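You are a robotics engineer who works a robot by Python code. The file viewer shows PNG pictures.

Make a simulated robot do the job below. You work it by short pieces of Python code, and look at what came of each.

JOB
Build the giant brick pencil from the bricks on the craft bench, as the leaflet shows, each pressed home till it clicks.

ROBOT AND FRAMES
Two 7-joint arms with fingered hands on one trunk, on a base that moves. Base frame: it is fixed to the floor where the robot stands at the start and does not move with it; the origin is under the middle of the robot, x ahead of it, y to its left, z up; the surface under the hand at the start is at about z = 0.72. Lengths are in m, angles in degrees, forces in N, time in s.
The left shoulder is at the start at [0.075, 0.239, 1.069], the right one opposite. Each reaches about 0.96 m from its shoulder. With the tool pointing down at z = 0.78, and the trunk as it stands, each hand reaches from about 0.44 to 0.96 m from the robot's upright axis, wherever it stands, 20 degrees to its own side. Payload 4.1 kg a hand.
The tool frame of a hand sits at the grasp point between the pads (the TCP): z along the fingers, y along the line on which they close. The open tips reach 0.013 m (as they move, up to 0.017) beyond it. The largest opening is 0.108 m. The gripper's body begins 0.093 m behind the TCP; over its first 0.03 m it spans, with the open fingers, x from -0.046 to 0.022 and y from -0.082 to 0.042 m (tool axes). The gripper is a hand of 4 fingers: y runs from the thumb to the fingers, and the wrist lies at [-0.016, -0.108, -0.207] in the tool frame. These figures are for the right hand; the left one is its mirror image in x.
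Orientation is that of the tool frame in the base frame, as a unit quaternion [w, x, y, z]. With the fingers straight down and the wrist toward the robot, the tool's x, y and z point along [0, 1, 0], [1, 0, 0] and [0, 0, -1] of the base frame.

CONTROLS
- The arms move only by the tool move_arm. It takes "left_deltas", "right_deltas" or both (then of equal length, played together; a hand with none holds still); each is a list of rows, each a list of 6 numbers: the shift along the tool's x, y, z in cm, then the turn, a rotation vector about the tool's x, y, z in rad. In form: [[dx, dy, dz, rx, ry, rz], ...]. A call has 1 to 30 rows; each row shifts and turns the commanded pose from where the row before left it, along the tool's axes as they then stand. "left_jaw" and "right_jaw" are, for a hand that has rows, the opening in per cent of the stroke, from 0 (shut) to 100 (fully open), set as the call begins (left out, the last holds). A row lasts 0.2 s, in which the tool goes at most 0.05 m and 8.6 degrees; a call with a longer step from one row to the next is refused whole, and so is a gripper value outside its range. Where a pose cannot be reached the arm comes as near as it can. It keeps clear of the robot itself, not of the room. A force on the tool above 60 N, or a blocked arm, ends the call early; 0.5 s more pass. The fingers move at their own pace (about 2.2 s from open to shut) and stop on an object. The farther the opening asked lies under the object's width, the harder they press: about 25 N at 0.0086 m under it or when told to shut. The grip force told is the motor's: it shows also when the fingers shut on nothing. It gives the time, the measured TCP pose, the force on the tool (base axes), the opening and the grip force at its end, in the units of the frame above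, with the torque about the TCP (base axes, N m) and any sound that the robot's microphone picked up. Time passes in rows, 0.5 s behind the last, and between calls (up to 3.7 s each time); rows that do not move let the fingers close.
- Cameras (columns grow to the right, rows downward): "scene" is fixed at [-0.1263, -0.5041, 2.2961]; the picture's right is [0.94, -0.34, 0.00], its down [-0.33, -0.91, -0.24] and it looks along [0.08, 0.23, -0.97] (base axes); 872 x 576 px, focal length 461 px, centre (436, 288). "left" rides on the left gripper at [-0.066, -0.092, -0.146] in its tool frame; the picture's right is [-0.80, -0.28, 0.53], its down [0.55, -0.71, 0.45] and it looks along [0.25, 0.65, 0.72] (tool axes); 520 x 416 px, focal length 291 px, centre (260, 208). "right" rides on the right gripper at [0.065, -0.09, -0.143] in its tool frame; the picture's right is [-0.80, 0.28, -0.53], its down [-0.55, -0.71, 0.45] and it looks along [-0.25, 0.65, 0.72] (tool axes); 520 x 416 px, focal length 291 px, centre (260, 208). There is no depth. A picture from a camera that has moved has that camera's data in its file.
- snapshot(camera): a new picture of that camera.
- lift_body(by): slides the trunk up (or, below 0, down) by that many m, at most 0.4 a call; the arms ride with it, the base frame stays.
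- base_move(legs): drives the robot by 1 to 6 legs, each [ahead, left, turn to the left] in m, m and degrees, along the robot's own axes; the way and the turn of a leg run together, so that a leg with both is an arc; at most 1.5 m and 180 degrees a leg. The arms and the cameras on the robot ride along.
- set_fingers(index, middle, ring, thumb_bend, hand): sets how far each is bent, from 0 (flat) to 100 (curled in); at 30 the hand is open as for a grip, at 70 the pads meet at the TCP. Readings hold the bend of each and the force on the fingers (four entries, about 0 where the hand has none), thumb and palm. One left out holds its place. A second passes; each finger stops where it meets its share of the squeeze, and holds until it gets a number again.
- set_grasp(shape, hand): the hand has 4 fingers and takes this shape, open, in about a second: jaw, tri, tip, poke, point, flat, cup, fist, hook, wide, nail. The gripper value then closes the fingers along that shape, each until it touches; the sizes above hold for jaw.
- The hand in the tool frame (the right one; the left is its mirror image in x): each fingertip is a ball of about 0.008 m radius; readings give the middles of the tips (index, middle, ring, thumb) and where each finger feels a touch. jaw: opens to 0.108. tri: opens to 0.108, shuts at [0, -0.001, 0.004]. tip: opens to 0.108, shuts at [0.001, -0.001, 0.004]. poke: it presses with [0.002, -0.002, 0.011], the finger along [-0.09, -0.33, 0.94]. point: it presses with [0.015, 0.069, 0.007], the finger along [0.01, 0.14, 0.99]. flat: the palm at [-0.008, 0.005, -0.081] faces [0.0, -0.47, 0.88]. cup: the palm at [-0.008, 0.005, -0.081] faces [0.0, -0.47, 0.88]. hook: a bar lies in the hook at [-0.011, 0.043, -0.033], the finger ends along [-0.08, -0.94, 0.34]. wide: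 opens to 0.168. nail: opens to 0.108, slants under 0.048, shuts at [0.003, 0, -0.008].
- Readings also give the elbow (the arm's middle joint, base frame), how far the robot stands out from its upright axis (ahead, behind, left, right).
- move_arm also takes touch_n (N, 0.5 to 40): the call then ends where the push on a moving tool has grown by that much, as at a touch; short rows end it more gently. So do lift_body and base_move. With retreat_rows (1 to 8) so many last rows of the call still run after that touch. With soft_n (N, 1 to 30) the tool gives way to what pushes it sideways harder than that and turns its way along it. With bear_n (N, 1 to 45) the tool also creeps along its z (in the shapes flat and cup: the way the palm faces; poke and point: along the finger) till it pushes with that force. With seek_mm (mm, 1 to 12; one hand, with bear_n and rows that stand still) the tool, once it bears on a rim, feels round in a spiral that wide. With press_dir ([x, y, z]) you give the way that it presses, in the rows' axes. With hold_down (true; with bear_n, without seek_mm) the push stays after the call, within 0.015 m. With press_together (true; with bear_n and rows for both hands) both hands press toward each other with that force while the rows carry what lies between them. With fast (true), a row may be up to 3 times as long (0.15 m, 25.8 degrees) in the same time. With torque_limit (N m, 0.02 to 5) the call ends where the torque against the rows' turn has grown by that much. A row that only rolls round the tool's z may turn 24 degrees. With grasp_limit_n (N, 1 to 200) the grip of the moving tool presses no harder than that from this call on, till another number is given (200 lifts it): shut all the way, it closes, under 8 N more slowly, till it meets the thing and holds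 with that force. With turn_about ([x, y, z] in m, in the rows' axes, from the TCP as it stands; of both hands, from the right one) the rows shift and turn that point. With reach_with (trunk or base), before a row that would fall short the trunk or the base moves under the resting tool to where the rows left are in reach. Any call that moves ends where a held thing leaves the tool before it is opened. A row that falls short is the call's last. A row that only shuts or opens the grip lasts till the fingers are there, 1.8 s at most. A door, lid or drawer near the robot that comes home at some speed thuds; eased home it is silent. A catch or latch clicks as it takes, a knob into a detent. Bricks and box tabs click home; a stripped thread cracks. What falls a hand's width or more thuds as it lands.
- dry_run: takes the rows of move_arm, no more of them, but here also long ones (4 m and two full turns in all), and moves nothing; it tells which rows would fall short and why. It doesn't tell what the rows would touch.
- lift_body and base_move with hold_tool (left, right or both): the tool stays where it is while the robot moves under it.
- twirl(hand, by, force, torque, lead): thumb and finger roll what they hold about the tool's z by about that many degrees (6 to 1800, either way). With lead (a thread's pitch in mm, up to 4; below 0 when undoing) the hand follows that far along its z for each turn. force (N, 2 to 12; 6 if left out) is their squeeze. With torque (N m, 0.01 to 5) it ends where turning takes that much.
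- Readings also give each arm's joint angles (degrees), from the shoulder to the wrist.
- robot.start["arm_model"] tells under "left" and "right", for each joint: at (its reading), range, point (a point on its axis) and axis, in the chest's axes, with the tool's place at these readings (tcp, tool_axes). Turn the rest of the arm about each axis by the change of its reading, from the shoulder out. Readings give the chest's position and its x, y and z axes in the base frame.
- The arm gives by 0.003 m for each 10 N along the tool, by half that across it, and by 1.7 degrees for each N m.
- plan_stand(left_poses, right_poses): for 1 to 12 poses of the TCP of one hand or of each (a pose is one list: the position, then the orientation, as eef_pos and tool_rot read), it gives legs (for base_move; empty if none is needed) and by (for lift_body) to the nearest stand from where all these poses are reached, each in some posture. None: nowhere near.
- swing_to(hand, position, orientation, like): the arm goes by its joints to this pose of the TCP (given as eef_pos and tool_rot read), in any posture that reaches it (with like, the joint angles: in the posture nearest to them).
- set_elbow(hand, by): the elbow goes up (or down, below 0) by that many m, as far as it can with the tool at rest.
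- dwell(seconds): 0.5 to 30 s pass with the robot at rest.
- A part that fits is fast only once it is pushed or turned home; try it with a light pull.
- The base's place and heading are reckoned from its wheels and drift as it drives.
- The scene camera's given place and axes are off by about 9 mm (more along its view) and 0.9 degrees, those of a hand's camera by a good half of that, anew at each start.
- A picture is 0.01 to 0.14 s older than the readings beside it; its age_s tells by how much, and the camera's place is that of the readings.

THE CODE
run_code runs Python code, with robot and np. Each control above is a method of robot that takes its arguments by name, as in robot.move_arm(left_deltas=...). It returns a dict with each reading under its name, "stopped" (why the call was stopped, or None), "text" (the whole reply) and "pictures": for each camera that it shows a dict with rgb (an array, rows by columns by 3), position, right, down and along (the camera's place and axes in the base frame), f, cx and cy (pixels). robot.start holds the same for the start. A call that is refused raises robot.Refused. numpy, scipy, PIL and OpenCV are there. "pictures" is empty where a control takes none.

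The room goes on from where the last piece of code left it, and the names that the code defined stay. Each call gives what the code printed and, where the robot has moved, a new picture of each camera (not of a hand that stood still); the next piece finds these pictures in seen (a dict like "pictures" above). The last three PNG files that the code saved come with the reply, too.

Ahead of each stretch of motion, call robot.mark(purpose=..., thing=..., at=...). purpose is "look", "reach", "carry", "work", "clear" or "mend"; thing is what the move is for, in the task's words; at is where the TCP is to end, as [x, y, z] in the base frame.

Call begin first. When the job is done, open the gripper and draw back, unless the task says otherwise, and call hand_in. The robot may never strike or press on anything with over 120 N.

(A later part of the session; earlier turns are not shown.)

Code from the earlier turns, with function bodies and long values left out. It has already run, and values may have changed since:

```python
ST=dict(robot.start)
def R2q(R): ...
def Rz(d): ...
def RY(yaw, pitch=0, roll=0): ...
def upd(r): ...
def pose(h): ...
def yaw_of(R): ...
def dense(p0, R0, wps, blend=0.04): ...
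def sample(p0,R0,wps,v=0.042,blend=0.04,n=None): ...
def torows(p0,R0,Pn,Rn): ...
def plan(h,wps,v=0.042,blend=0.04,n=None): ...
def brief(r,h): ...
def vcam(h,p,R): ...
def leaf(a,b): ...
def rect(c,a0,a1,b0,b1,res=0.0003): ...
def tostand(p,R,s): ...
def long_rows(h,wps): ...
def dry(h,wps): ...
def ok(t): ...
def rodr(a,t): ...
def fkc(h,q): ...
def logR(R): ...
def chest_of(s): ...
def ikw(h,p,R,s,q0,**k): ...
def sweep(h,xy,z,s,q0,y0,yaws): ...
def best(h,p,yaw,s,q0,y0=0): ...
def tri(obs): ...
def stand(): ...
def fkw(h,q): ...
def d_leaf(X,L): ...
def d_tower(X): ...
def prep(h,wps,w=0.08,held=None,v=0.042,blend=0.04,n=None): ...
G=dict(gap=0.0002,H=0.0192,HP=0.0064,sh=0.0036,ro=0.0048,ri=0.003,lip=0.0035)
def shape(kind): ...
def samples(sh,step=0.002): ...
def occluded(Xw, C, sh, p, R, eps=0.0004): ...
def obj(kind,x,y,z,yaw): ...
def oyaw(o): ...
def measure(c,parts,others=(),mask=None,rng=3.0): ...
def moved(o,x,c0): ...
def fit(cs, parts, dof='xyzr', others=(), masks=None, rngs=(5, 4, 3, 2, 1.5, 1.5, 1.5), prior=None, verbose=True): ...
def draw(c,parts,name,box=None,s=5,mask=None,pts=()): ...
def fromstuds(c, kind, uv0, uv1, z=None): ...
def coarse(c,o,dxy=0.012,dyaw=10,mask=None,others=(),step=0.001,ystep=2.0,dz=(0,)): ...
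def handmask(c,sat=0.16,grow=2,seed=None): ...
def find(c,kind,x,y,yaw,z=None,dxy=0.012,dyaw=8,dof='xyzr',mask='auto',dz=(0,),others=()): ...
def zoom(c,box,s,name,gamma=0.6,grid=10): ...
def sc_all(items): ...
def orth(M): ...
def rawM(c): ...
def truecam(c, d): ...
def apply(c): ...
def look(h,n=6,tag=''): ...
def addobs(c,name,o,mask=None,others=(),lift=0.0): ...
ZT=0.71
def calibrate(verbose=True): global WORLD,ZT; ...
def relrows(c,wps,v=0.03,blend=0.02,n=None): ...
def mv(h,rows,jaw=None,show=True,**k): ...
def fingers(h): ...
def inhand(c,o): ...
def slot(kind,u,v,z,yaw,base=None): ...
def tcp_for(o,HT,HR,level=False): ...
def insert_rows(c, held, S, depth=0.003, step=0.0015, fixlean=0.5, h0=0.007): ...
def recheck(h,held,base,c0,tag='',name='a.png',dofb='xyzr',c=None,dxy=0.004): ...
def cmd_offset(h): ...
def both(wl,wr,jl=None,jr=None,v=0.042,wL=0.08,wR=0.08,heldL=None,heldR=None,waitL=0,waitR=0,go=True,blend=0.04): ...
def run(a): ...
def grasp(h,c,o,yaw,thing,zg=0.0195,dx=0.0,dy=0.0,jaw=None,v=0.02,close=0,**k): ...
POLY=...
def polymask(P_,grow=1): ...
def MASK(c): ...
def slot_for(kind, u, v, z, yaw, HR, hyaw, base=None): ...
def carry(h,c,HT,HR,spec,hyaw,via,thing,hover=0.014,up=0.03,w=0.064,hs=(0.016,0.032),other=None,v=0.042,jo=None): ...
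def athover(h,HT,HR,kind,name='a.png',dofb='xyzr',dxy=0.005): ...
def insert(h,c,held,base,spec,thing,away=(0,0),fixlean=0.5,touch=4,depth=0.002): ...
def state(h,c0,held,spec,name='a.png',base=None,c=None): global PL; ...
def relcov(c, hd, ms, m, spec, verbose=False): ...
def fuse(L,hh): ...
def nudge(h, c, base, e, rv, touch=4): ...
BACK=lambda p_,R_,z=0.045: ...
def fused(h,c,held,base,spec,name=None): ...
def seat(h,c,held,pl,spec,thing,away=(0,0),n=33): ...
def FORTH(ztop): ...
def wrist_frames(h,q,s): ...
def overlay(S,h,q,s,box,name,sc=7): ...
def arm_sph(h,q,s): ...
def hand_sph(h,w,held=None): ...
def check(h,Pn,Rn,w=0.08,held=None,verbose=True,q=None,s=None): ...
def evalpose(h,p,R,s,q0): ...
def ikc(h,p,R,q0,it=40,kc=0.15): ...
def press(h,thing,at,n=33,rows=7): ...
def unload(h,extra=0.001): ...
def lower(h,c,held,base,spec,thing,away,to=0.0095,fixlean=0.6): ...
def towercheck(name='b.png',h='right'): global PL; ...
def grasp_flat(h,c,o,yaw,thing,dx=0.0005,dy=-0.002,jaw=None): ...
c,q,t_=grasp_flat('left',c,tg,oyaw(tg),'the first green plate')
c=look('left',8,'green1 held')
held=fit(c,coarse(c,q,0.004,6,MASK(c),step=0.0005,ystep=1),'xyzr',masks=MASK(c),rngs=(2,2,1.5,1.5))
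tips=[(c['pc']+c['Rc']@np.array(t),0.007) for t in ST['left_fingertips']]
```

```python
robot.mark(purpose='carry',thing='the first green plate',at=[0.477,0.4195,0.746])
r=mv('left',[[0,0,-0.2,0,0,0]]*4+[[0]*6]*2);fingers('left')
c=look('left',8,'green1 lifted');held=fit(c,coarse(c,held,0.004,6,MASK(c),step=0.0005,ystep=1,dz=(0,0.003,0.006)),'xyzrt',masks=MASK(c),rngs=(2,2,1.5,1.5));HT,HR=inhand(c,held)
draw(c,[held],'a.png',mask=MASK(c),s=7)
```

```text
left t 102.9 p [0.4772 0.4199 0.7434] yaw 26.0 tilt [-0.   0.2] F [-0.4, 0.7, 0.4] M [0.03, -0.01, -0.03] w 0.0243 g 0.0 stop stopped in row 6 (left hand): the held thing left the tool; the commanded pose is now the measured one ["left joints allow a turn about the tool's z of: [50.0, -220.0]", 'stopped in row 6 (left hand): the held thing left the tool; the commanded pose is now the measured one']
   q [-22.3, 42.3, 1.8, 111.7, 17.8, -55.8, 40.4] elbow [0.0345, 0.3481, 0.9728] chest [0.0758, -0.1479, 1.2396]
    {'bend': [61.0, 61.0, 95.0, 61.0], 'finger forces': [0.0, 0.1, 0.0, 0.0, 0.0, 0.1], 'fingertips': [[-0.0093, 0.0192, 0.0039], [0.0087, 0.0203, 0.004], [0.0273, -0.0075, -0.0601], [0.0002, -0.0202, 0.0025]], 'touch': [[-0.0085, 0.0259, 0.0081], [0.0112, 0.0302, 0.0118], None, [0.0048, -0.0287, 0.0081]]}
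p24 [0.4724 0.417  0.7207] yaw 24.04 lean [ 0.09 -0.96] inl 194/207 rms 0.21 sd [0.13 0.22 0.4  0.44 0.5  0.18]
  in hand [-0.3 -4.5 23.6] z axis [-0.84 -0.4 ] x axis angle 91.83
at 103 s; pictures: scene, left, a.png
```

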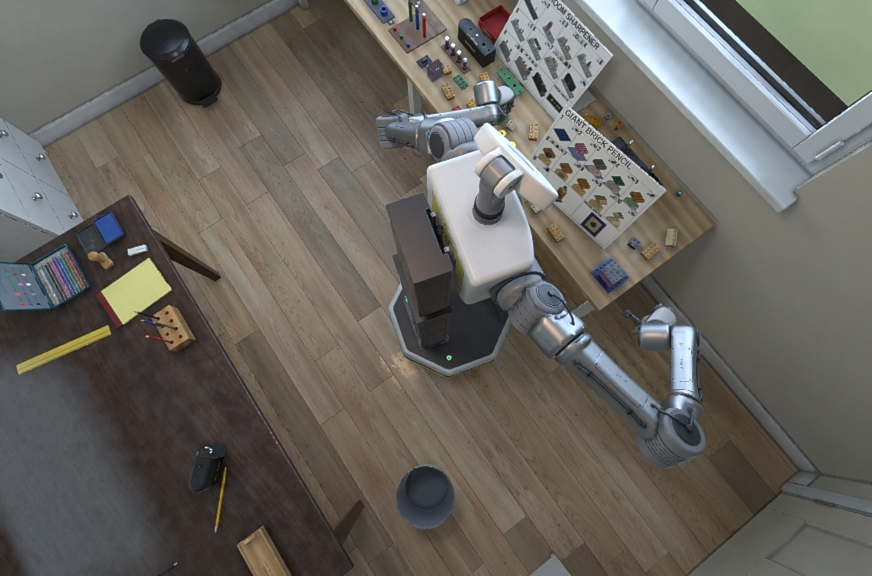

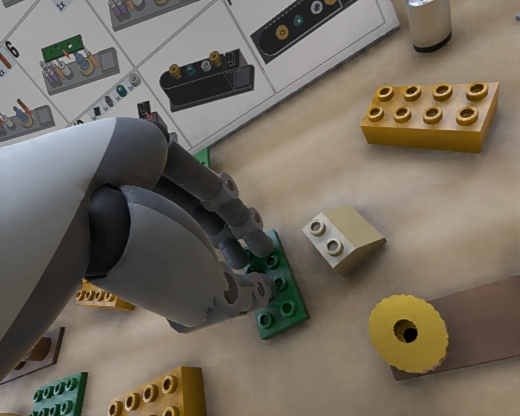

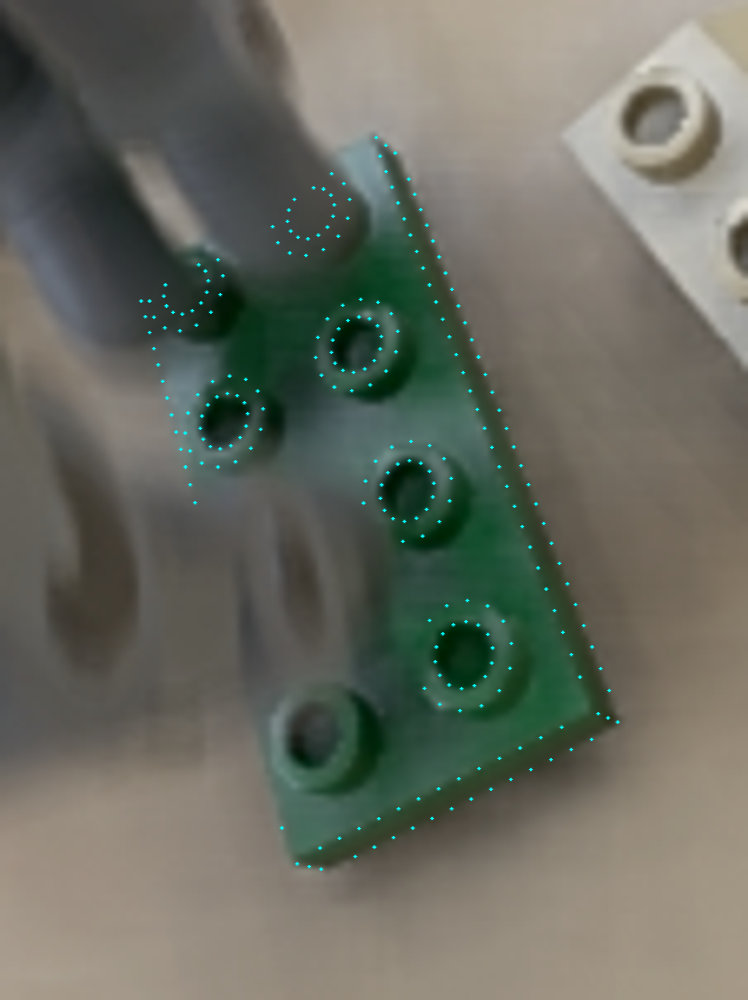

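```python
tg=fit(c,dict(held,R=Rz(oyaw(held))),'xyzr',masks=MASK(c),rngs=(2,1.5,1.5))
Rg=RY(oyaw(tg),-0.8);print('thumb lower by',(Rg@[0,-0.06,0])[2])
if (Rg@[0,-0.06,0])[2]>0:Rg=RY(oyaw(tg),0.8)
g=tg['p']+[0,0,0.012]-Rg@[0.001,-0.001,0];g[2]=ZT+0.012
robot.mark(purpose='mend',thing='the first green plate',at=list(g))
p0=c['pc'];Pn=[p0+(g-p0)*[k,k,0]+[0,0,0.001] for k in (0.2,0.4,0.6,0.8,1,1,1,1)]
r=mv('left',torows(p0,c['Rc'],Pn,[Rg]*len(Pn)),jaw=73,grasp_limit_n=5)
if ST['left_gripper_width']>0.074:
    r=mv('left',[[0,0,0.25,0,0,0]]*3+[[0,0,0.15,0,0,0]]*6,touch_n=2.5);fingers('left')
    r=mv('left',[[0]*6]*8,jaw=0,bear_n=4,grasp_limit_n=5);fingers('left')
    c=look('left',8,'green1 held');held=fit(c,coarse(c,tg,0.004,6,MASK(c),step=0.0005,ystep=1),'xyzr',masks=MASK(c),rngs=(2,2,1.5,1.5));HT,HR=inhand(c,held)
```

```text
p24 [0.4724 0.4168 0.7208] yaw 24.15 lean [0. 0.] inl 197/207 rms 0.25 sd [0.09 0.2  0.37 0.14]
thumb lower by -0.0008377308203487162
left t 105.2 p [0.474  0.4169 0.7444] yaw 23.9 tilt [-0.7  0. ] F [-0.7, 0.0, 0.0] M [-0.03, 0.0, 0.01] w 0.0789 g 0.2 stop None ["left joints allow a turn about the tool's z of: [40.0, -220.0]"]
   q [-23.2, 42.5, 1.7, 112.2, 18.1, -54.2, 39.2] elbow [0.0277, 0.3472, 0.9736] chest [0.0758, -0.1478, 1.2396]
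left t 107.5 p [0.4738 0.4168 0.732 ] yaw 23.9 tilt [-0.7  0. ] F [0.9, 0.7, 0.3] M [0.03, -0.01, -0.03] w 0.0785 g 0.1 stop stopped in row 9 (left hand): the force on the tool changed by as much as was asked; the commanded pose now lies on the row's line, as far along as the tool got ["left joints allow a turn about the tool's z of: [40.0, -220.0]", "stopped in row 9 (left hand): the force on the tool changed by as much as was asked; the commanded pose now lies on the row's line, as far along as the tool got"]
   q [-22.8, 41.6, 1.1, 110.5, 17.3, -52.8, 38.8] elbow [0.0281, 0.3379, 0.9687] chest [0.0758, -0.1479, 1.2396]
    {'bend': [41.0, 41.0, 95.0, 42.0], 'finger forces': [0.0, 0.3, 0.0, 0.1, 0.0, 0.0], 'fingertips': [[-0.0099, 0.0469, 0.0056], [0.0097, 0.0474, 0.004], [0.0273, -0.0075, -0.0601], [0.0057, -0.0464, 0.0033]], 'touch': [[-0.0085, 0.0259, 0.0081], [0.0112, 0.0302, 0.0118], None, [0.0048, -0.0287, 0.0081]]}
left t 110.4 p [0.4741 0.4163 0.7323] yaw 23.9 tilt [-0.5  0.1] F [0.5, -0.3, 3.2] M [0.01, 0.05, 0.03] w 0.0572 g 5.4 stop None ["left joints allow a turn about the tool's z of: [40.0, -220.0]"]
   q [-22.7, 41.6, 1.1, 110.5, 17.3, -52.9, 38.8] elbow [0.0281, 0.3379, 0.9687] chest [0.0755, -0.1483, 1.2396]
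    {'bend': [50.0, 50.0, 100.0, 48.0], 'finger forces': [1.9, 2.6, 0.1, 0.0, 5.0, 0.0], 'fingertips': [[-0.0102, 0.0343, 0.0042], [0.0093, 0.034, 0.0041], [0.0267, -0.0047, -0.0693], [0.0033, -0.039, 0.0025]], 'touch': [[-0.0099, 0.0293, 0.0069], [0.0097, 0.0287, 0.007], None, [0.0042, -0.0336, 0.0067]]}
p24 [0.4709 0.4161 0.7206] yaw 24.56 lean [0. 0.] inl 272/290 rms 0.24 sd [0.1  0.18 0.27 0.12]
  in hand [ 0.3 -3.9 12.1] z axis [0.16 0.69] x axis angle 89.55
at 110 s; pictures: scene, left
```

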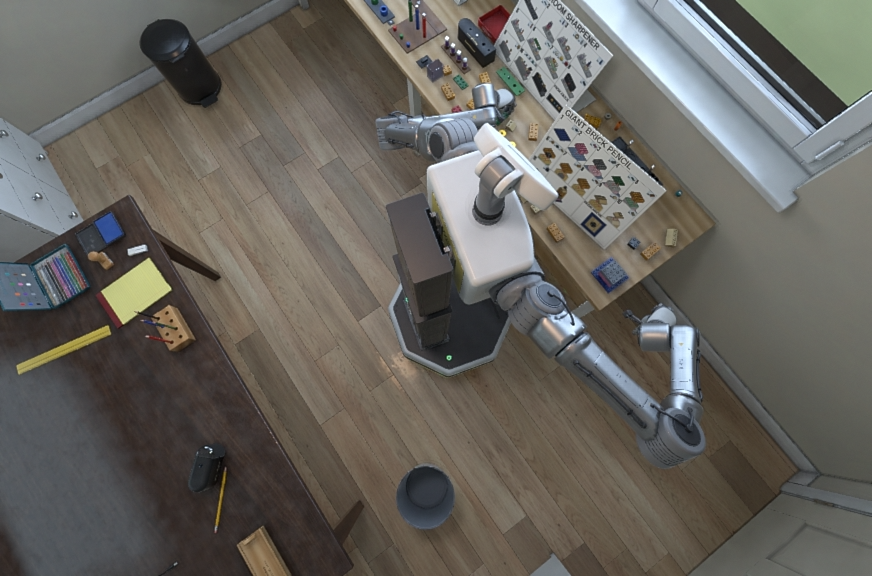

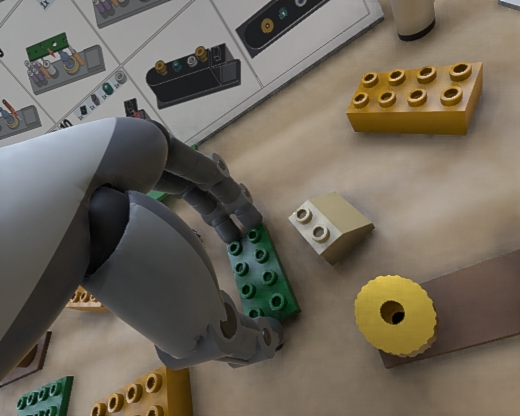

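```python
robot.mark(purpose='carry',thing='the first green plate',at=[0.474,0.416,0.739])
r=mv('left',[[0,0,-0.2,0,0,0]]*3+[[0]*6]*2);fingers('left')
if not r['stopped']:
    c=look('left',8,'green1 lifted');held=fit(c,coarse(c,held,0.004,6,MASK(c),step=0.0005,ystep=1,dz=(0,0.002,0.004)),'xyzrt',masks=MASK(c),rngs=(2,2,1.5,1.5));HT,HR=inhand(c,held)
    draw(c,[held],'a.png',mask=MASK(c),s=7)
```

```text
left t 111.8 p [0.4754 0.4175 0.7388] yaw 23.9 tilt [-0.7  0. ] F [1.4, -0.4, 3.7] M [-0.01, 0.02, 0.03] w 0.0458 g 5.0 stop None ["left joints allow a turn about the tool's z of: [40.0, -220.0]"]
   q [-22.9, 42.0, 1.4, 111.3, 17.7, -53.5, 38.9] elbow [0.0306, 0.343, 0.9713] chest [0.0757, -0.1483, 1.2396]
    {'bend': [54.0, 53.0, 100.0, 52.0], 'finger forces': [1.5, 2.2, 0.0, 0.0, 4.6, 0.0], 'fingertips': [[-0.009, 0.029, 0.0043], [0.0089, 0.0305, 0.0037], [0.0267, -0.0047, -0.0693], [0.0034, -0.0317, 0.0035]], 'touch': [[-0.0085, 0.0242, 0.0087], [0.0055, 0.0276, 0.0123], None, [0.0047, -0.0307, 0.0092]]}
p24 [0.4698 0.417  0.7207] yaw 23.01 lean [ 0.18 -0.88] inl 254/280 rms 0.22 sd [0.17 0.28 0.42 0.38 0.35 0.17]
  in hand [ 1.8 -3.9 18.8] z axis [-0.69  0.52] x axis angle 91.13
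at 112 s; pictures: scene, left, a.png
```

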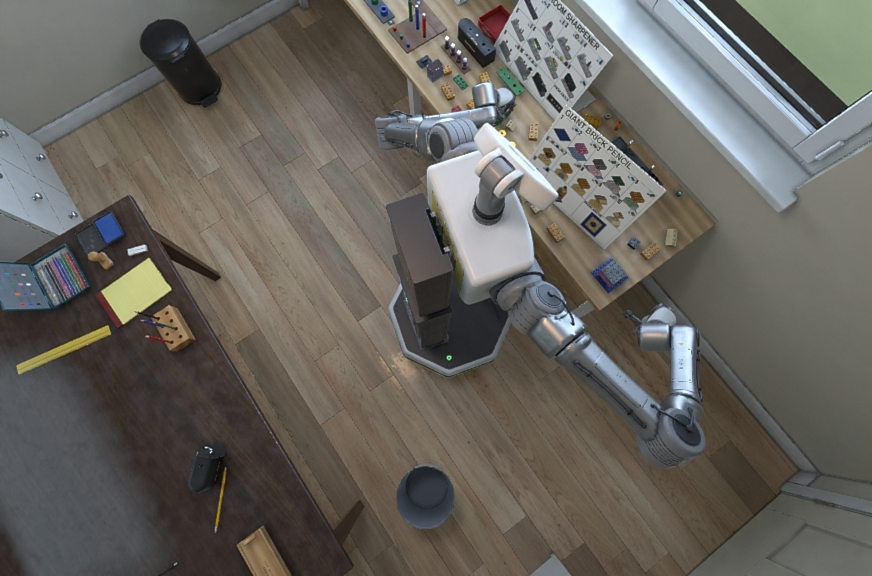

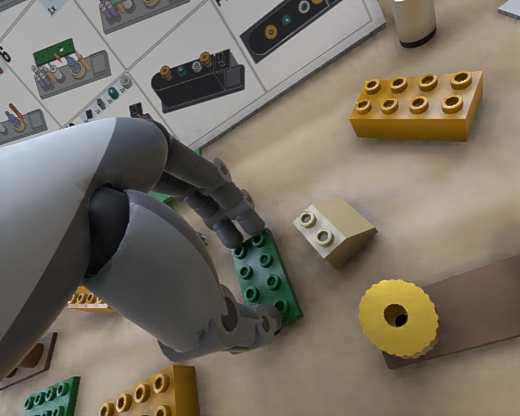

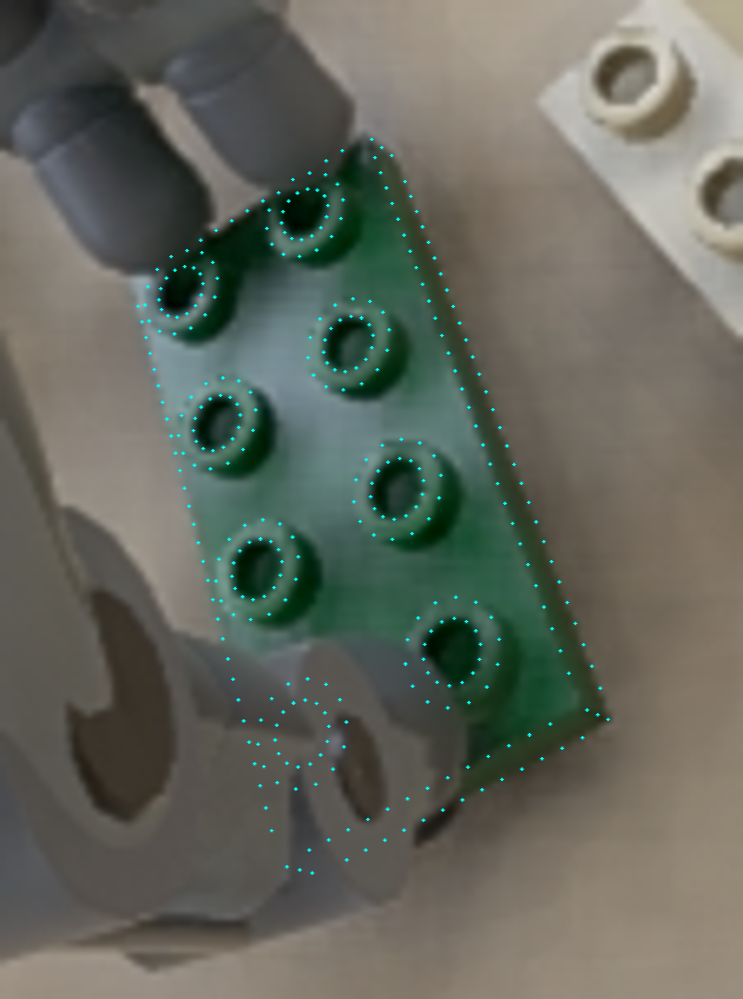

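```python
robot.mark(purpose='mend',thing='the first green plate',at=[0.468,0.434,0.738])
r=mv('left',[[0.2,0,0.1,0,0,0],[0.4,0,0,0,0,0],[0.5,0,0,0,0,0],[0.45,0,0,0,0,0],[0.25,0,0,0,0,0]]);fingers('left')
c=look('left',6,'green1 slid');dR=c['Rc'];tg=find(c,'p24',0.463,0.4336,23,dxy=0.012,dyaw=10,mask=MASK(c))
hp=np.r_[tg['p'][:2],0.79]+RY(oyaw(tg)-90)@[0,-0.005,0];p_,R_=pose('left')
a,good=both([(p_+[0,0,0.035],R_),(hp,RY(oyaw(tg)-90))],None,jl=62,waitL=1,v=0.046,blend=0.02)
if good and abs(tg['p'][1]-0.4336)<0.006:
    a['left_deltas'][0]=[0,0,-0.1,0,0,0]
    r=run(a)
    r=upd(robot.set_grasp(shape='nail',hand='left'));fingers('left')
    c=look('left',8,'green1 side');m=handmask(c);tg=find(c,'p24',*tg['p'][:2],oyaw(tg),dxy=0.005,dyaw=4,mask=m);draw(c,[tg],'a.png')
```

```text
left t 113.2 p [0.4671 0.4327 0.7395] yaw 24.1 tilt [-0.8  0.1] F [1.6, -2.3, 6.9] M [0.0, 0.01, -0.01] w 0.0413 g 4.6 stop None ["left joints allow a turn about the tool's z of: [40.0, -220.0]"]
   q [-24.1, 43.4, 2.7, 110.3, 19.8, -51.6, 37.9] elbow [0.0238, 0.3489, 0.9799] chest [0.0757, -0.1488, 1.2403]
    {'bend': [57.0, 56.0, 100.0, 55.0], 'finger forces': [2.7, 3.8, 0.0, 0.0, 5.6, 0.0], 'fingertips': [[-0.0091, 0.0259, 0.004], [0.0089, 0.0266, 0.0036], [0.0267, -0.0047, -0.0693], [0.0031, -0.031, 0.0026]], 'touch': [[-0.0078, 0.0249, 0.0104], [0.0096, 0.0245, 0.0111], None, [0.0055, -0.0303, 0.0104]]}
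p24 [0.4626 0.43   0.7194] yaw 22.72 lean [0. 0.] inl 225/242 rms 0.26 sd [0.13 0.22 0.37 0.15]
left rows 14 margin (29, 1) q [-12.  73.  -4.  91. 111. -66. -81.] {'hand-spools': (0.031, 13, 0)}
rows 15 dry: every row is in reach
left t 116.6 p [0.4608 0.4355 0.7873] yaw -67.3 tilt [-0.1 -0. ] F [0.2, -0.2, 0.1] M [-0.02, -0.01, -0.02] w 0.0655 g 0.1 stop None ["left joints allow a turn about the tool's z of: [130.0, -40.0]"]
   q [-11.8, 75.6, -6.7, 92.1, 113.5, -62.4, -82.2] elbow [0.1281, 0.4638, 1.1388] chest [0.0774, -0.1473, 1.2399]
    {'bend': [30.0, 90.0, 95.0, 33.0], 'finger forces': [0.0, 0.1, 0.1, 0.1, 0.0, 0.0], 'fingertips': [[0.0001, 0.0608, 0.0031], [0.0083, -0.004, -0.0469], [0.0271, -0.0079, -0.059], [0.0071, -0.0605, 0.0021]], 'touch': [[-0.0078, 0.0249, 0.0104], [0.0096, 0.0245, 0.0111], None, [0.0055, -0.0303, 0.0104]]}
p24 [0.4605 0.4329 0.721 ] yaw 22.00 lean [0. 0.] inl 294/334 rms 0.23 sd [0.19 0.11 0.38 0.12]
at 117 s; pictures: scene, left, a.png
```

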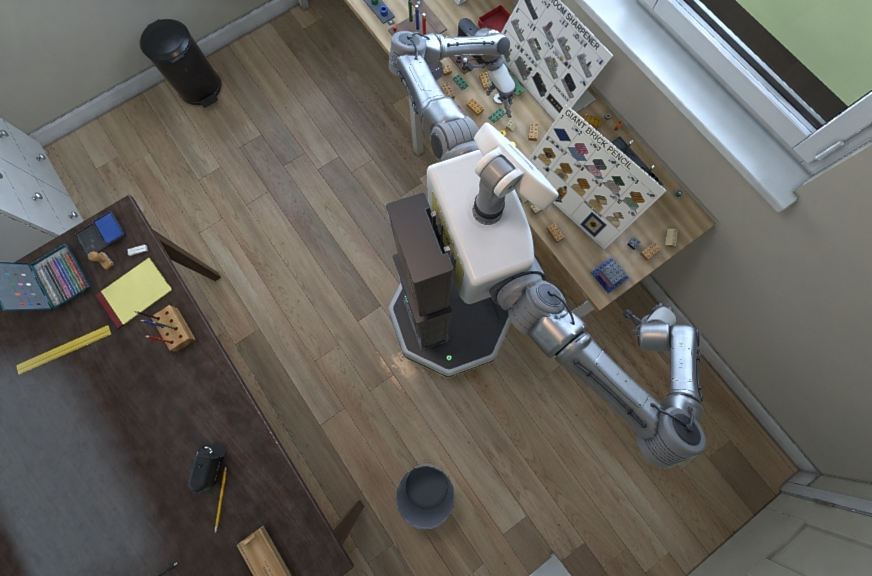

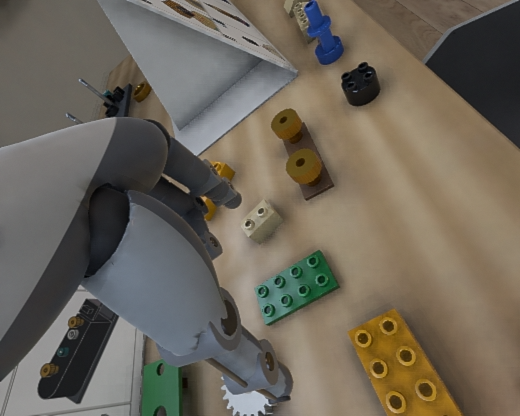

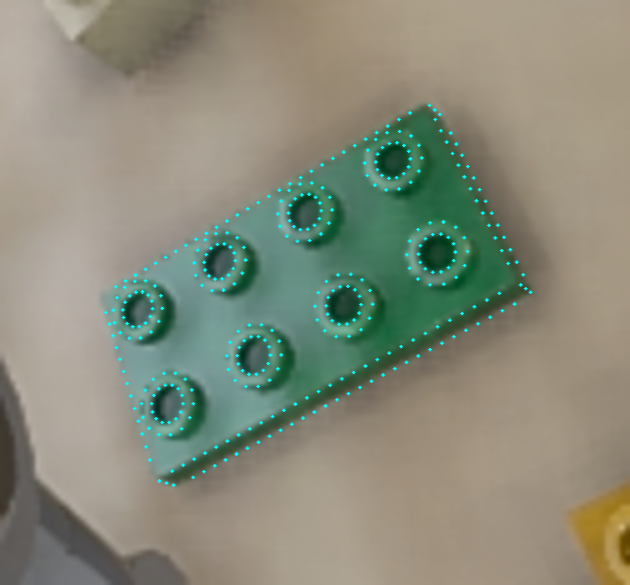

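```python
Rg=RY(oyaw(tg)-90);g=np.r_[tg['p'][:2],ZT+0.03]-Rg@[0.0,-0.001,0]
robot.mark(purpose='reach',thing='the first green plate',at=[g[0],g[1],ZT+0.008])
r=mv('left',relrows(c,[(g,Rg)],n=8),jaw=39);fingers('left')
c=look('left',8,'green1 nail');q=fit(c,coarse(c,tg,0.003,2,step=0.0005,ystep=1),'xyzr',rngs=(2,1.5,1.5));inhand(c,q)
tips=[(c['pc']+c['Rc']@np.array(t),0.007) for t in ST['left_fingertips']]
draw(c,[q],'a.png',box=(160,150,350,380),s=5,pts=tips)
```

```text
left t 119.6 p [0.4619 0.4325 0.7497] yaw -68.1 tilt [-0.4  0. ] F [0.2, -0.4, 0.4] M [-0.02, 0.0, 0.04] w 0.043 g 0.0 stop None ["left joints allow a turn about the tool's z of: [130.0, -40.0]"]
   q [-8.3, 71.5, -10.5, 87.6, 111.4, -62.8, -85.7] elbow [0.1407, 0.454, 1.1125] chest [0.0775, -0.1466, 1.2415]
    {'bend': [61.0, 93.0, 95.0, 29.0], 'finger forces': [0.0, 0.1, 0.1, 0.0, 0.0, 0.0], 'fingertips': [[-0.0005, 0.0272, -0.0084], [0.0091, -0.0032, -0.0503], [0.0276, -0.0086, -0.0602], [0.0013, -0.031, -0.0091]], 'touch': [[-0.0078, 0.0249, 0.0104], [0.0096, 0.0245, 0.0111], None, [0.0055, -0.0303, 0.0104]]}
p24 [0.4607 0.4333 0.7209] yaw 22.10 lean [0. 0.] inl 224/274 rms 0.23 sd [0.2  0.14 0.35 0.14]
  in hand [ 0.  -0.9 29.2] z axis [0.15 0.48] x axis angle -0.21
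at 120 s; pictures: scene, left, a.png
```

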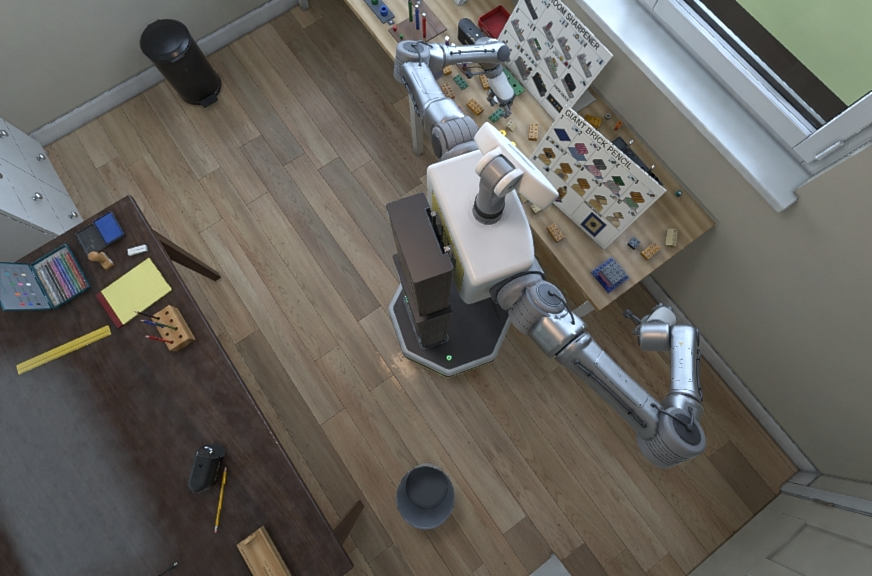

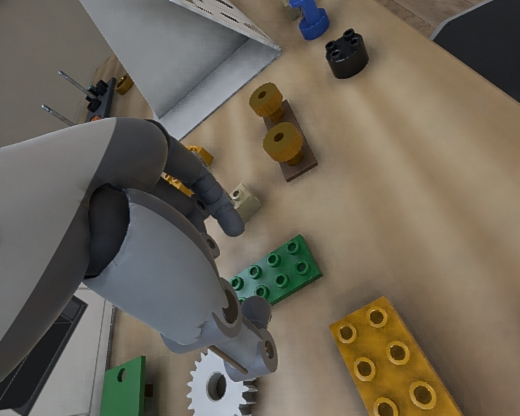

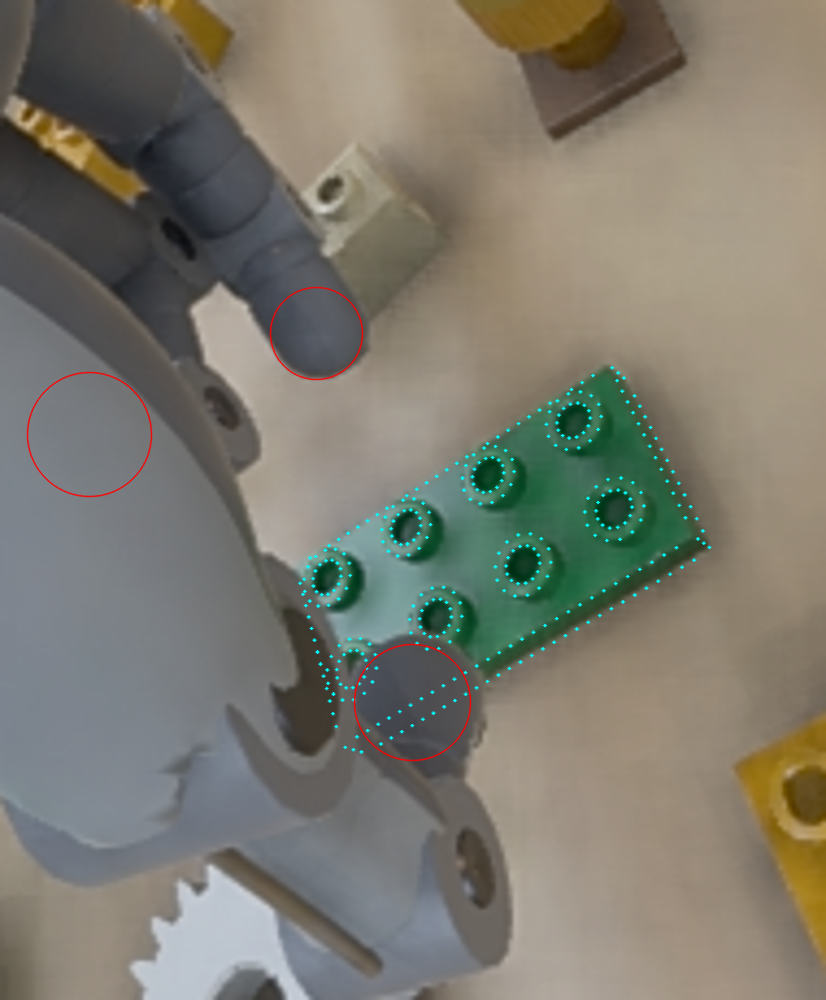

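```python
r=mv('left',[[0,-0.1,0.5,0,0,0],[0,-0.05,0.5,0,0,0]]+[[0,0,0.5,0,0,0]]*2+[[0,0,0.3,0,0,0]]+[[0,0,0.15,0,0,0]]*8,touch_n=2.5);fingers('left')
if r['stopped'] and ST['left_eef_pos'][2]<ZT+0.005:
    r=mv('left',[[0]*6]*5,jaw=0,bear_n=3,grasp_limit_n=5);fingers('left')
    c=look('left',8,'green1 held');held=fit(c,coarse(c,q,0.004,6,step=0.0005,ystep=1),'xyzrt',rngs=(2,2,1.5,1.5));HT,HR=inhand(c,held)
    draw(c,[held],'a.png',box=(180,170,350,370),s=5)
```

```text
left t 122.4 p [0.4609 0.4347 0.7208] yaw -68.2 tilt [-0.4  0.2] F [0.2, 0.1, 1.3] M [0.01, 0.0, -0.01] w 0.042 g 0.1 stop stopped in row 12 (left hand): the force on the tool changed by as much as was asked; the commanded pose now lies on the row's line, as far along as the tool got ["left joints allow a turn about the tool's z of: [130.0, -40.0]", "stopped in row 12 (left hand): the force on the tool changed by as much as was asked; the commanded pose now lies on the row's line, as far along as the tool got"]
   q [-6.3, 68.1, -12.3, 83.5, 109.4, -63.1, -88.2] elbow [0.1458, 0.4399, 1.0897] chest [0.0774, -0.1466, 1.2414]
    {'bend': [61.0, 93.0, 95.0, 29.0], 'finger forces': [0.2, 0.0, 0.1, 0.0, 0.4, 0.0], 'fingertips': [[-0.0005, 0.0272, -0.0084], [0.0091, -0.0032, -0.0503], [0.0274, -0.0065, -0.0595], [0.0012, -0.0307, -0.0092]], 'touch': [None, None, None, [-0.0039, -0.0259, 0.0013]]}
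left t 124.4 p [0.4614 0.4346 0.7205] yaw -68.1 tilt [-0.4  0. ] F [0.1, -0.7, 2.3] M [-0.02, -0.02, 0.04] w 0.0273 g 5.0 stop None ["left joints allow a turn about the tool's z of: [130.0, -40.0]"]
   q [-6.1, 67.9, -12.3, 83.3, 109.4, -63.2, -88.3] elbow [0.1458, 0.4399, 1.0897] chest [0.0773, -0.1469, 1.2415]
    {'bend': [70.0, 99.0, 100.0, 30.0], 'finger forces': [4.8, 0.1, 0.0, 0.1, 4.0, 0.0], 'fingertips': [[-0.0021, 0.0216, -0.0075], [0.0085, -0.0027, -0.0608], [0.0271, -0.0063, -0.0696], [0.0, -0.0209, -0.0084]], 'touch': [[-0.0019, 0.0167, -0.0046], None, None, [0.001, -0.0154, -0.0054]]}
p24 [0.461  0.4349 0.7217] yaw 21.97 lean [-0.81 -0.1 ] inl 188/211 rms 0.25 sd [0.25 0.21 0.39 0.41 0.36 0.22]
  in hand [-0.2 -0.9 -0. ] z axis [-0.64  0.15] x axis angle -0.03
at 124 s; pictures: scene, left, a.png
```

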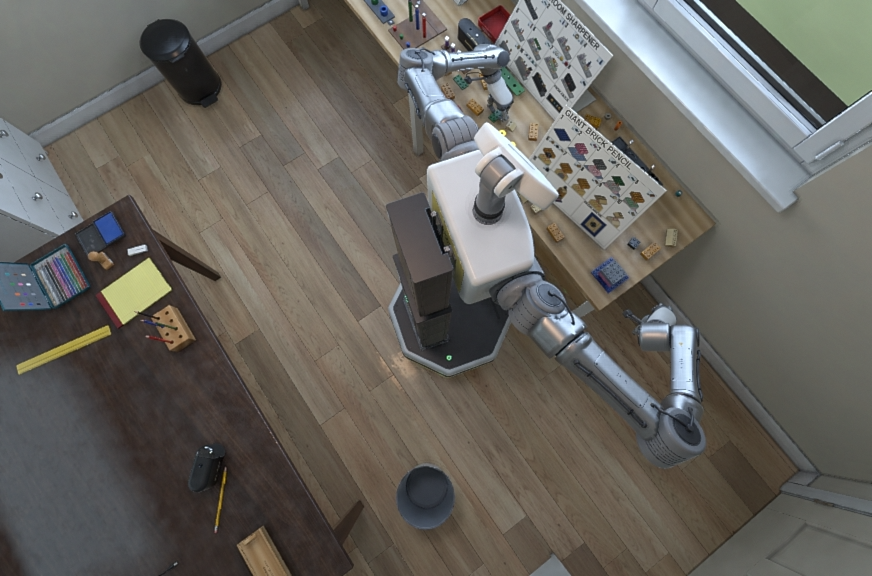

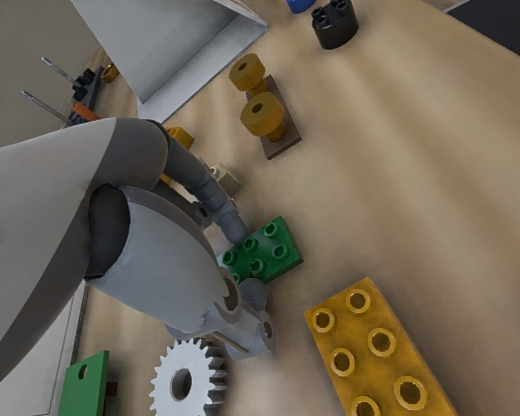

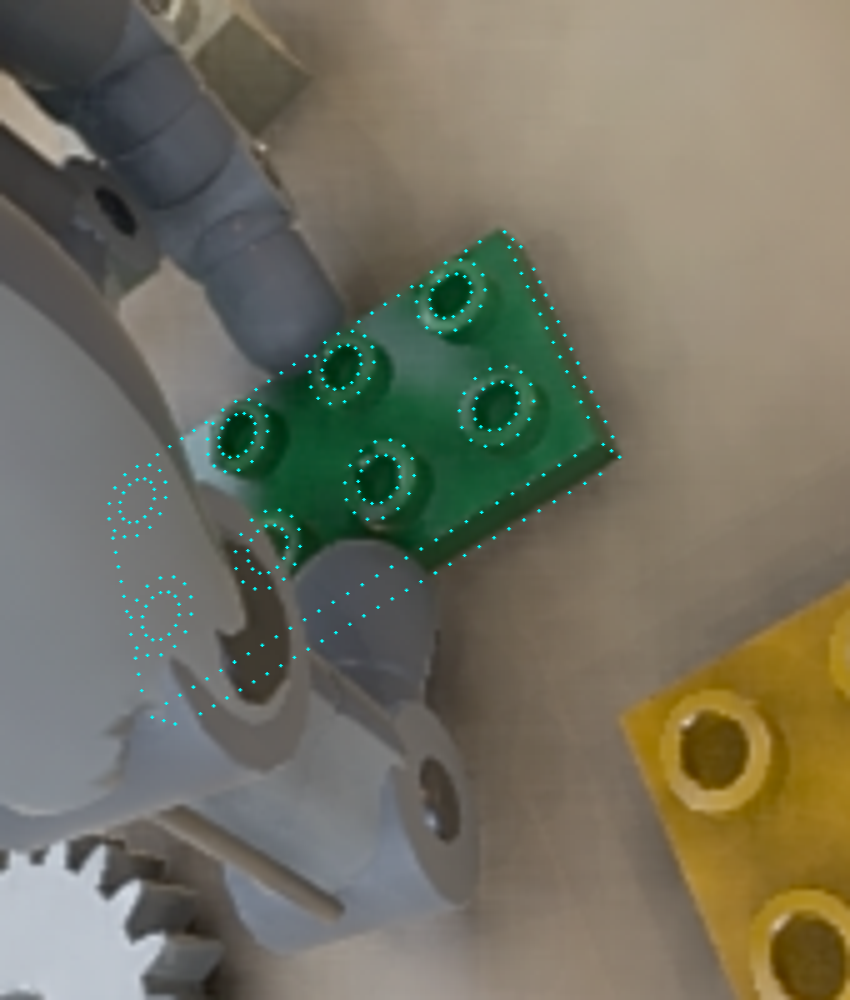

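```python
robot.mark(purpose='carry',thing='the first green plate',at=[0.461,0.435,0.76])
r=mv('left',[[0,0,-0.4,0,0,0]]+[[0,0,-0.8,0,0,0]]*4);fingers('left')
POLY[('left',27)]=[(0,148),(100,116),(160,120),(176,138),(205,160),(222,180),(236,205),(250,233),(232,245),(215,250),(220,268),(232,272),(241,283),(250,278),(262,279),(268,290),(267,310),(276,330),(275,350),(235,362),(175,345),(160,335),(85,287),(0,388)]
c=look('left',8,'green1 lifted');m=polymask(POLY[('left',27)]);hd=dict(kind='p24',p=c['pc']+c['Rc']@HT,R=c['Rc']@HR)
held=fit(c,coarse(c,hd,0.003,4,m,step=0.0005,ystep=1),'xyzrt',masks=m,rngs=(3,2,2,1.5,1.5));HT,HR=inhand(c,held)
draw(c,[held],'a.png',box=(180,170,350,370),s=5,mask=m)
```

```text
left t 125.8 p [0.4613 0.434  0.7557] yaw -68.1 tilt [-0.4  0. ] F [0.3, -0.1, 0.1] M [0.02, 0.01, -0.01] w 0.0255 g 4.7 stop None ["left joints allow a turn about the tool's z of: [130.0, -40.0]"]
   q [-8.9, 71.6, -9.4, 88.0, 111.1, -63.3, -85.3] elbow [0.1364, 0.4503, 1.1142] chest [0.0774, -0.1467, 1.2414]
    {'bend': [70.0, 100.0, 100.0, 30.0], 'finger forces': [4.0, 0.1, 0.0, 0.1, 3.4, 0.0], 'fingertips': [[-0.0005, 0.0198, -0.0076], [0.0085, -0.0027, -0.0608], [0.0272, -0.0051, -0.0713], [0.0, -0.0209, -0.0084]], 'touch': [[0.0033, 0.0166, -0.0006], None, None, [0.0056, -0.0147, -0.0011]]}
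p24 [0.4622 0.4338 0.7519] yaw 22.37 lean [-5.69 -4.81] inl 162/189 rms 0.20 sd [0.28 0.23 0.44 0.44 0.45 0.26]
  in hand [ 0.8 -0.7  2.9] z axis [-6.88  2.71] x axis angle -0.49
at 126 s; pictures: scene, left, a.png
```

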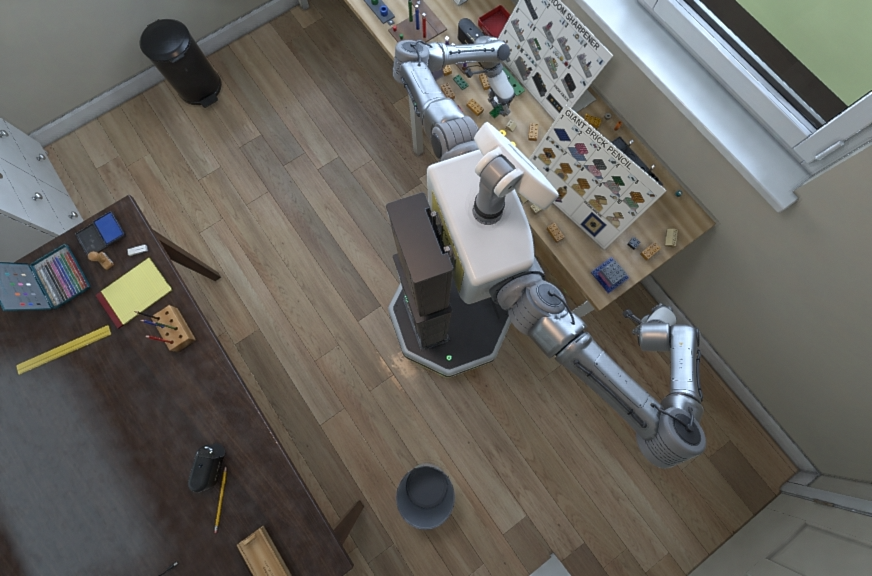

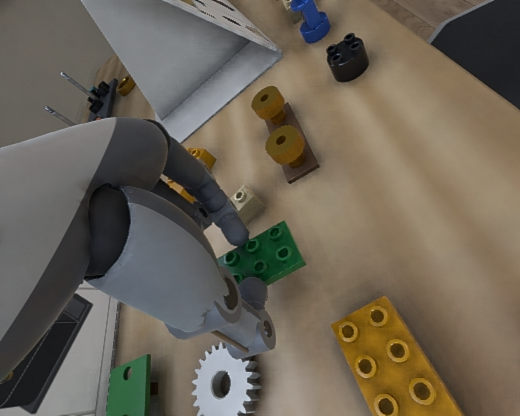

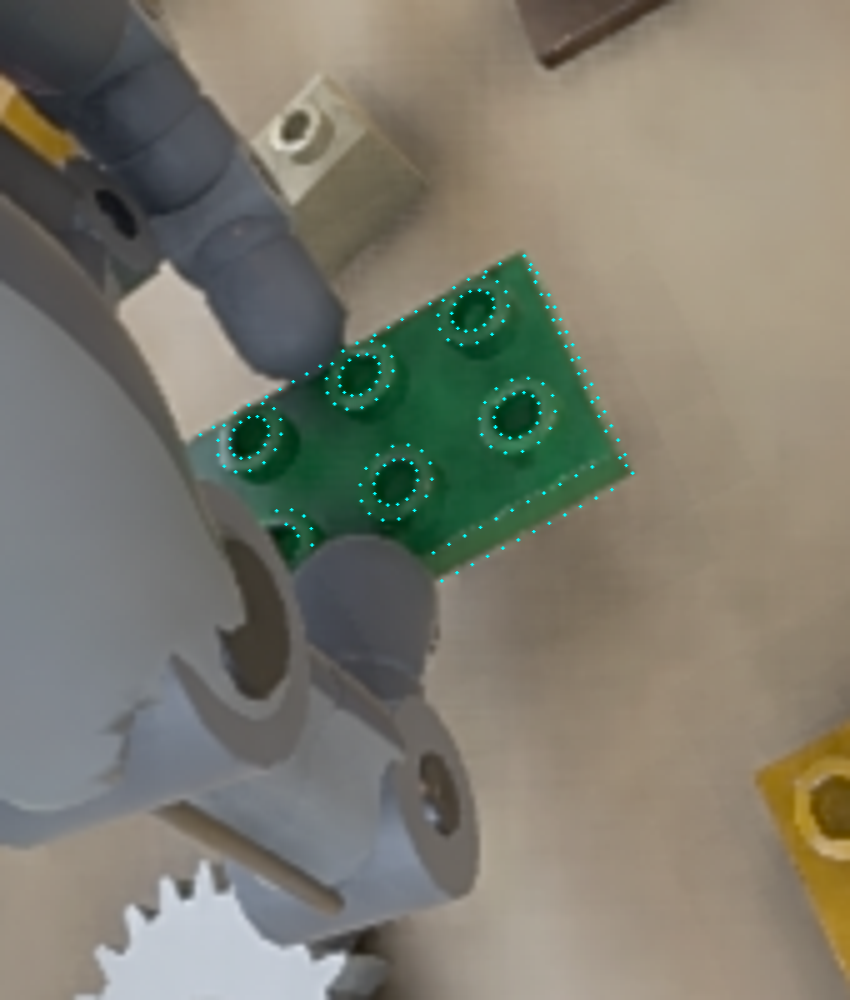

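```python
def MASK(c):
    sh=c.get('shape','tri');ks=[k for k in POLY if k[0]==c['hand'] and abs(k[1]-c.get('w',0.108)*1000)<5 and (k[1]==27)==(ST[c['hand']+'_shape']=='nail')]
    if ks:return polymask(POLY[min(ks,key=lambda k:abs(k[1]-c['w']*1000))])
    return handmask(c)
z4=G['HP']+2*G['H']
spec=('p24',0.016,0,z4,90);spec=spec[:4]+(slot_for(*spec,HR,16),);S=slot(*spec);pf,Rf=tcp_for(S,HT,HR);print(spec,pf,yaw_of(Rf),Rf[:,2])
pf,Rl=tcp_for(S,HT,HR,True)
def arms_gap(qL,qR_=None):
    qR_=np.radians(ST['right_joint angles']) if qR_ is None else qR_;out=[]
    for h,q in (('left',qL),('right',qR_)):
        t,R,pts,ax=fkw(h,q);H=hand_sph(h,0.06);out.append(np.vstack([arm_sph(h,q,stand()),np.c_[H[:,:3]@R.T+t,H[:,3]]]))
    A,B=out;D=np.linalg.norm(A[:,None,:3]-B[None,:,:3],axis=2)-A[:,None,3]-B[None,:,3];return round(D.min(),3),np.unravel_index(D.argmin(),D.shape)
p0,R0_=pose('left')
wps=[(p0+[0,0,0.04],R0_),((0.455,0.33,0.89),RY(-72)),((0.465,0.19,0.915),RY(-74)),((0.535,0.0,0.905),RY(-62)),((0.59,-0.19,0.86),RY(-20)),(pf+[0,0,0.05],Rl),(pf+[0,0,0.02],Rl)]
a,good=both(wps,None,v=0.046,wL=0.06,heldL=(0.032,0.016),blend=0.03);print(arms_gap(check.q))
q_,e_,m_,pts_=ikw('left',pf,Rl,stand(),np.radians([25,0,-65,85,-15,-90,88]),it=60);print(np.degrees(q_).round(0),m_,arms_gap(q_));check('left',[pf],[Rl],0.06,q=q_)
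print(dry('left',wps+[(pf-[0,0,0.02],Rl)])[:300])
```

```text
('p24', 0.016, 0, 0.0448, 90) [ 0.61680361 -0.29677274  0.76864745] 15.20793414434216 [ 0.07686573 -0.10369374 -0.99163464]
left rows 24 margin (3, 10) q [ 36.  -7. -64.  80.  -8. -98.  87.] {'hand-pencil': (0.044, 6, 25), 'hand-tower': (-0.0, 23, 23), 'hand-spools': (0.033, 0, 1)}
rows 24 dry: every row is in reach
(np.float64(0.061), (np.int64(43), np.int64(39)))
[ 38.  -6. -68.  78.  -4. -96.  91.] 17.247526455713608 (np.float64(0.067), (np.int64(43), np.int64(39)))
left rows 1 margin (17, 0) q [ 38.  -6. -68.  78.  -4. -96.  92.] {'hand-tower': (-0.013, 0, 13)}
every row is in reach
left fingertips at the last pose, as now bent (base frame): [[0.637, -0.293, 0.753], [0.612, -0.29, 0.806], [0.605, -0.273, 0.815], [0.597, -0.303, 0.754]]
at 126 s; pictures: scene
```

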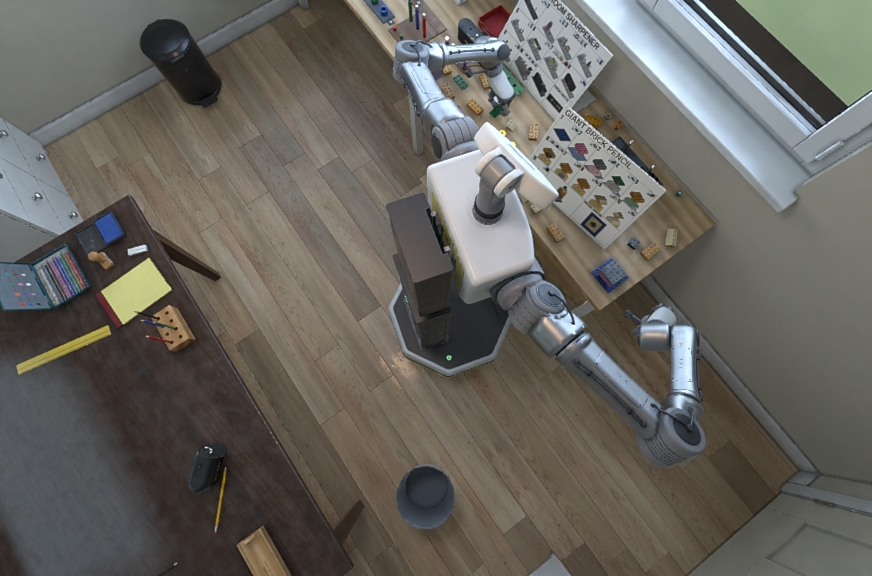

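```python
pf,Rf=tcp_for(S,HT,HR)
wps=wps[:-2]+[(pf+[0,0,0.05],Rf),(pf+[0,0,0.02],Rf)]
a,good=both(wps,None,v=0.042,wL=0.06,heldL=(0.032,0.016),blend=0.03)
if good:
    robot.mark(purpose='carry',thing='the first green plate',at=list(pf))
    r=run(a);fingers('left')
    if not r['stopped']:
        c,held,pl=athover('left',HT,HR,'p24')
        held,pl,e,rv=fused('left',c,held,pl,spec,'b.png')
```

```text
left rows 26 margin (3, 10) q [ 32.  -5. -64.  84. -13. -92.  89.] {'hand-pencil': (0.041, 7, 25), 'hand-tower': (-0.004, 25, 23), 'hand-spools': (0.033, 0, 1)}
rows 26 dry: every row is in reach
left t 128.8 p [0.5058 0.0793 0.9091] yaw -66.8 tilt [ 0.4 -0.3] F [0.1, 0.4, 0.1] M [-0.04, -0.02, 0.01] w 0.008 g 0.0 stop stopped in row 13 (left hand): the held thing left the tool; the commanded pose is now the measured one ["left joints allow a turn about the tool's z of: [220.0, -10.0]", 'heard: thud', 'stopped in row 13 (left hand): the held thing left the tool; the commanded pose is now the measured one']
   q [14.5, 66.4, -31.4, 140.4, 66.7, -60.8, -5.1] elbow [0.2444, 0.4295, 1.0921] chest [0.0758, -0.1464, 1.2446]
    {'bend': [72.0, 93.0, 95.0, 30.0], 'finger forces': [0.0, 0.0, 0.0, 0.0, 0.1, 0.0], 'fingertips': [[-0.0012, 0.0135, -0.0076], [0.009, -0.0042, -0.0513], [0.0273, -0.0081, -0.0603], [-0.0012, -0.0137, -0.0093]], 'touch': [[0.0033, 0.0166, -0.0006], None, None, [0.0056, -0.0147, -0.0011]]}
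at 129 s; pictures: scene, left
```

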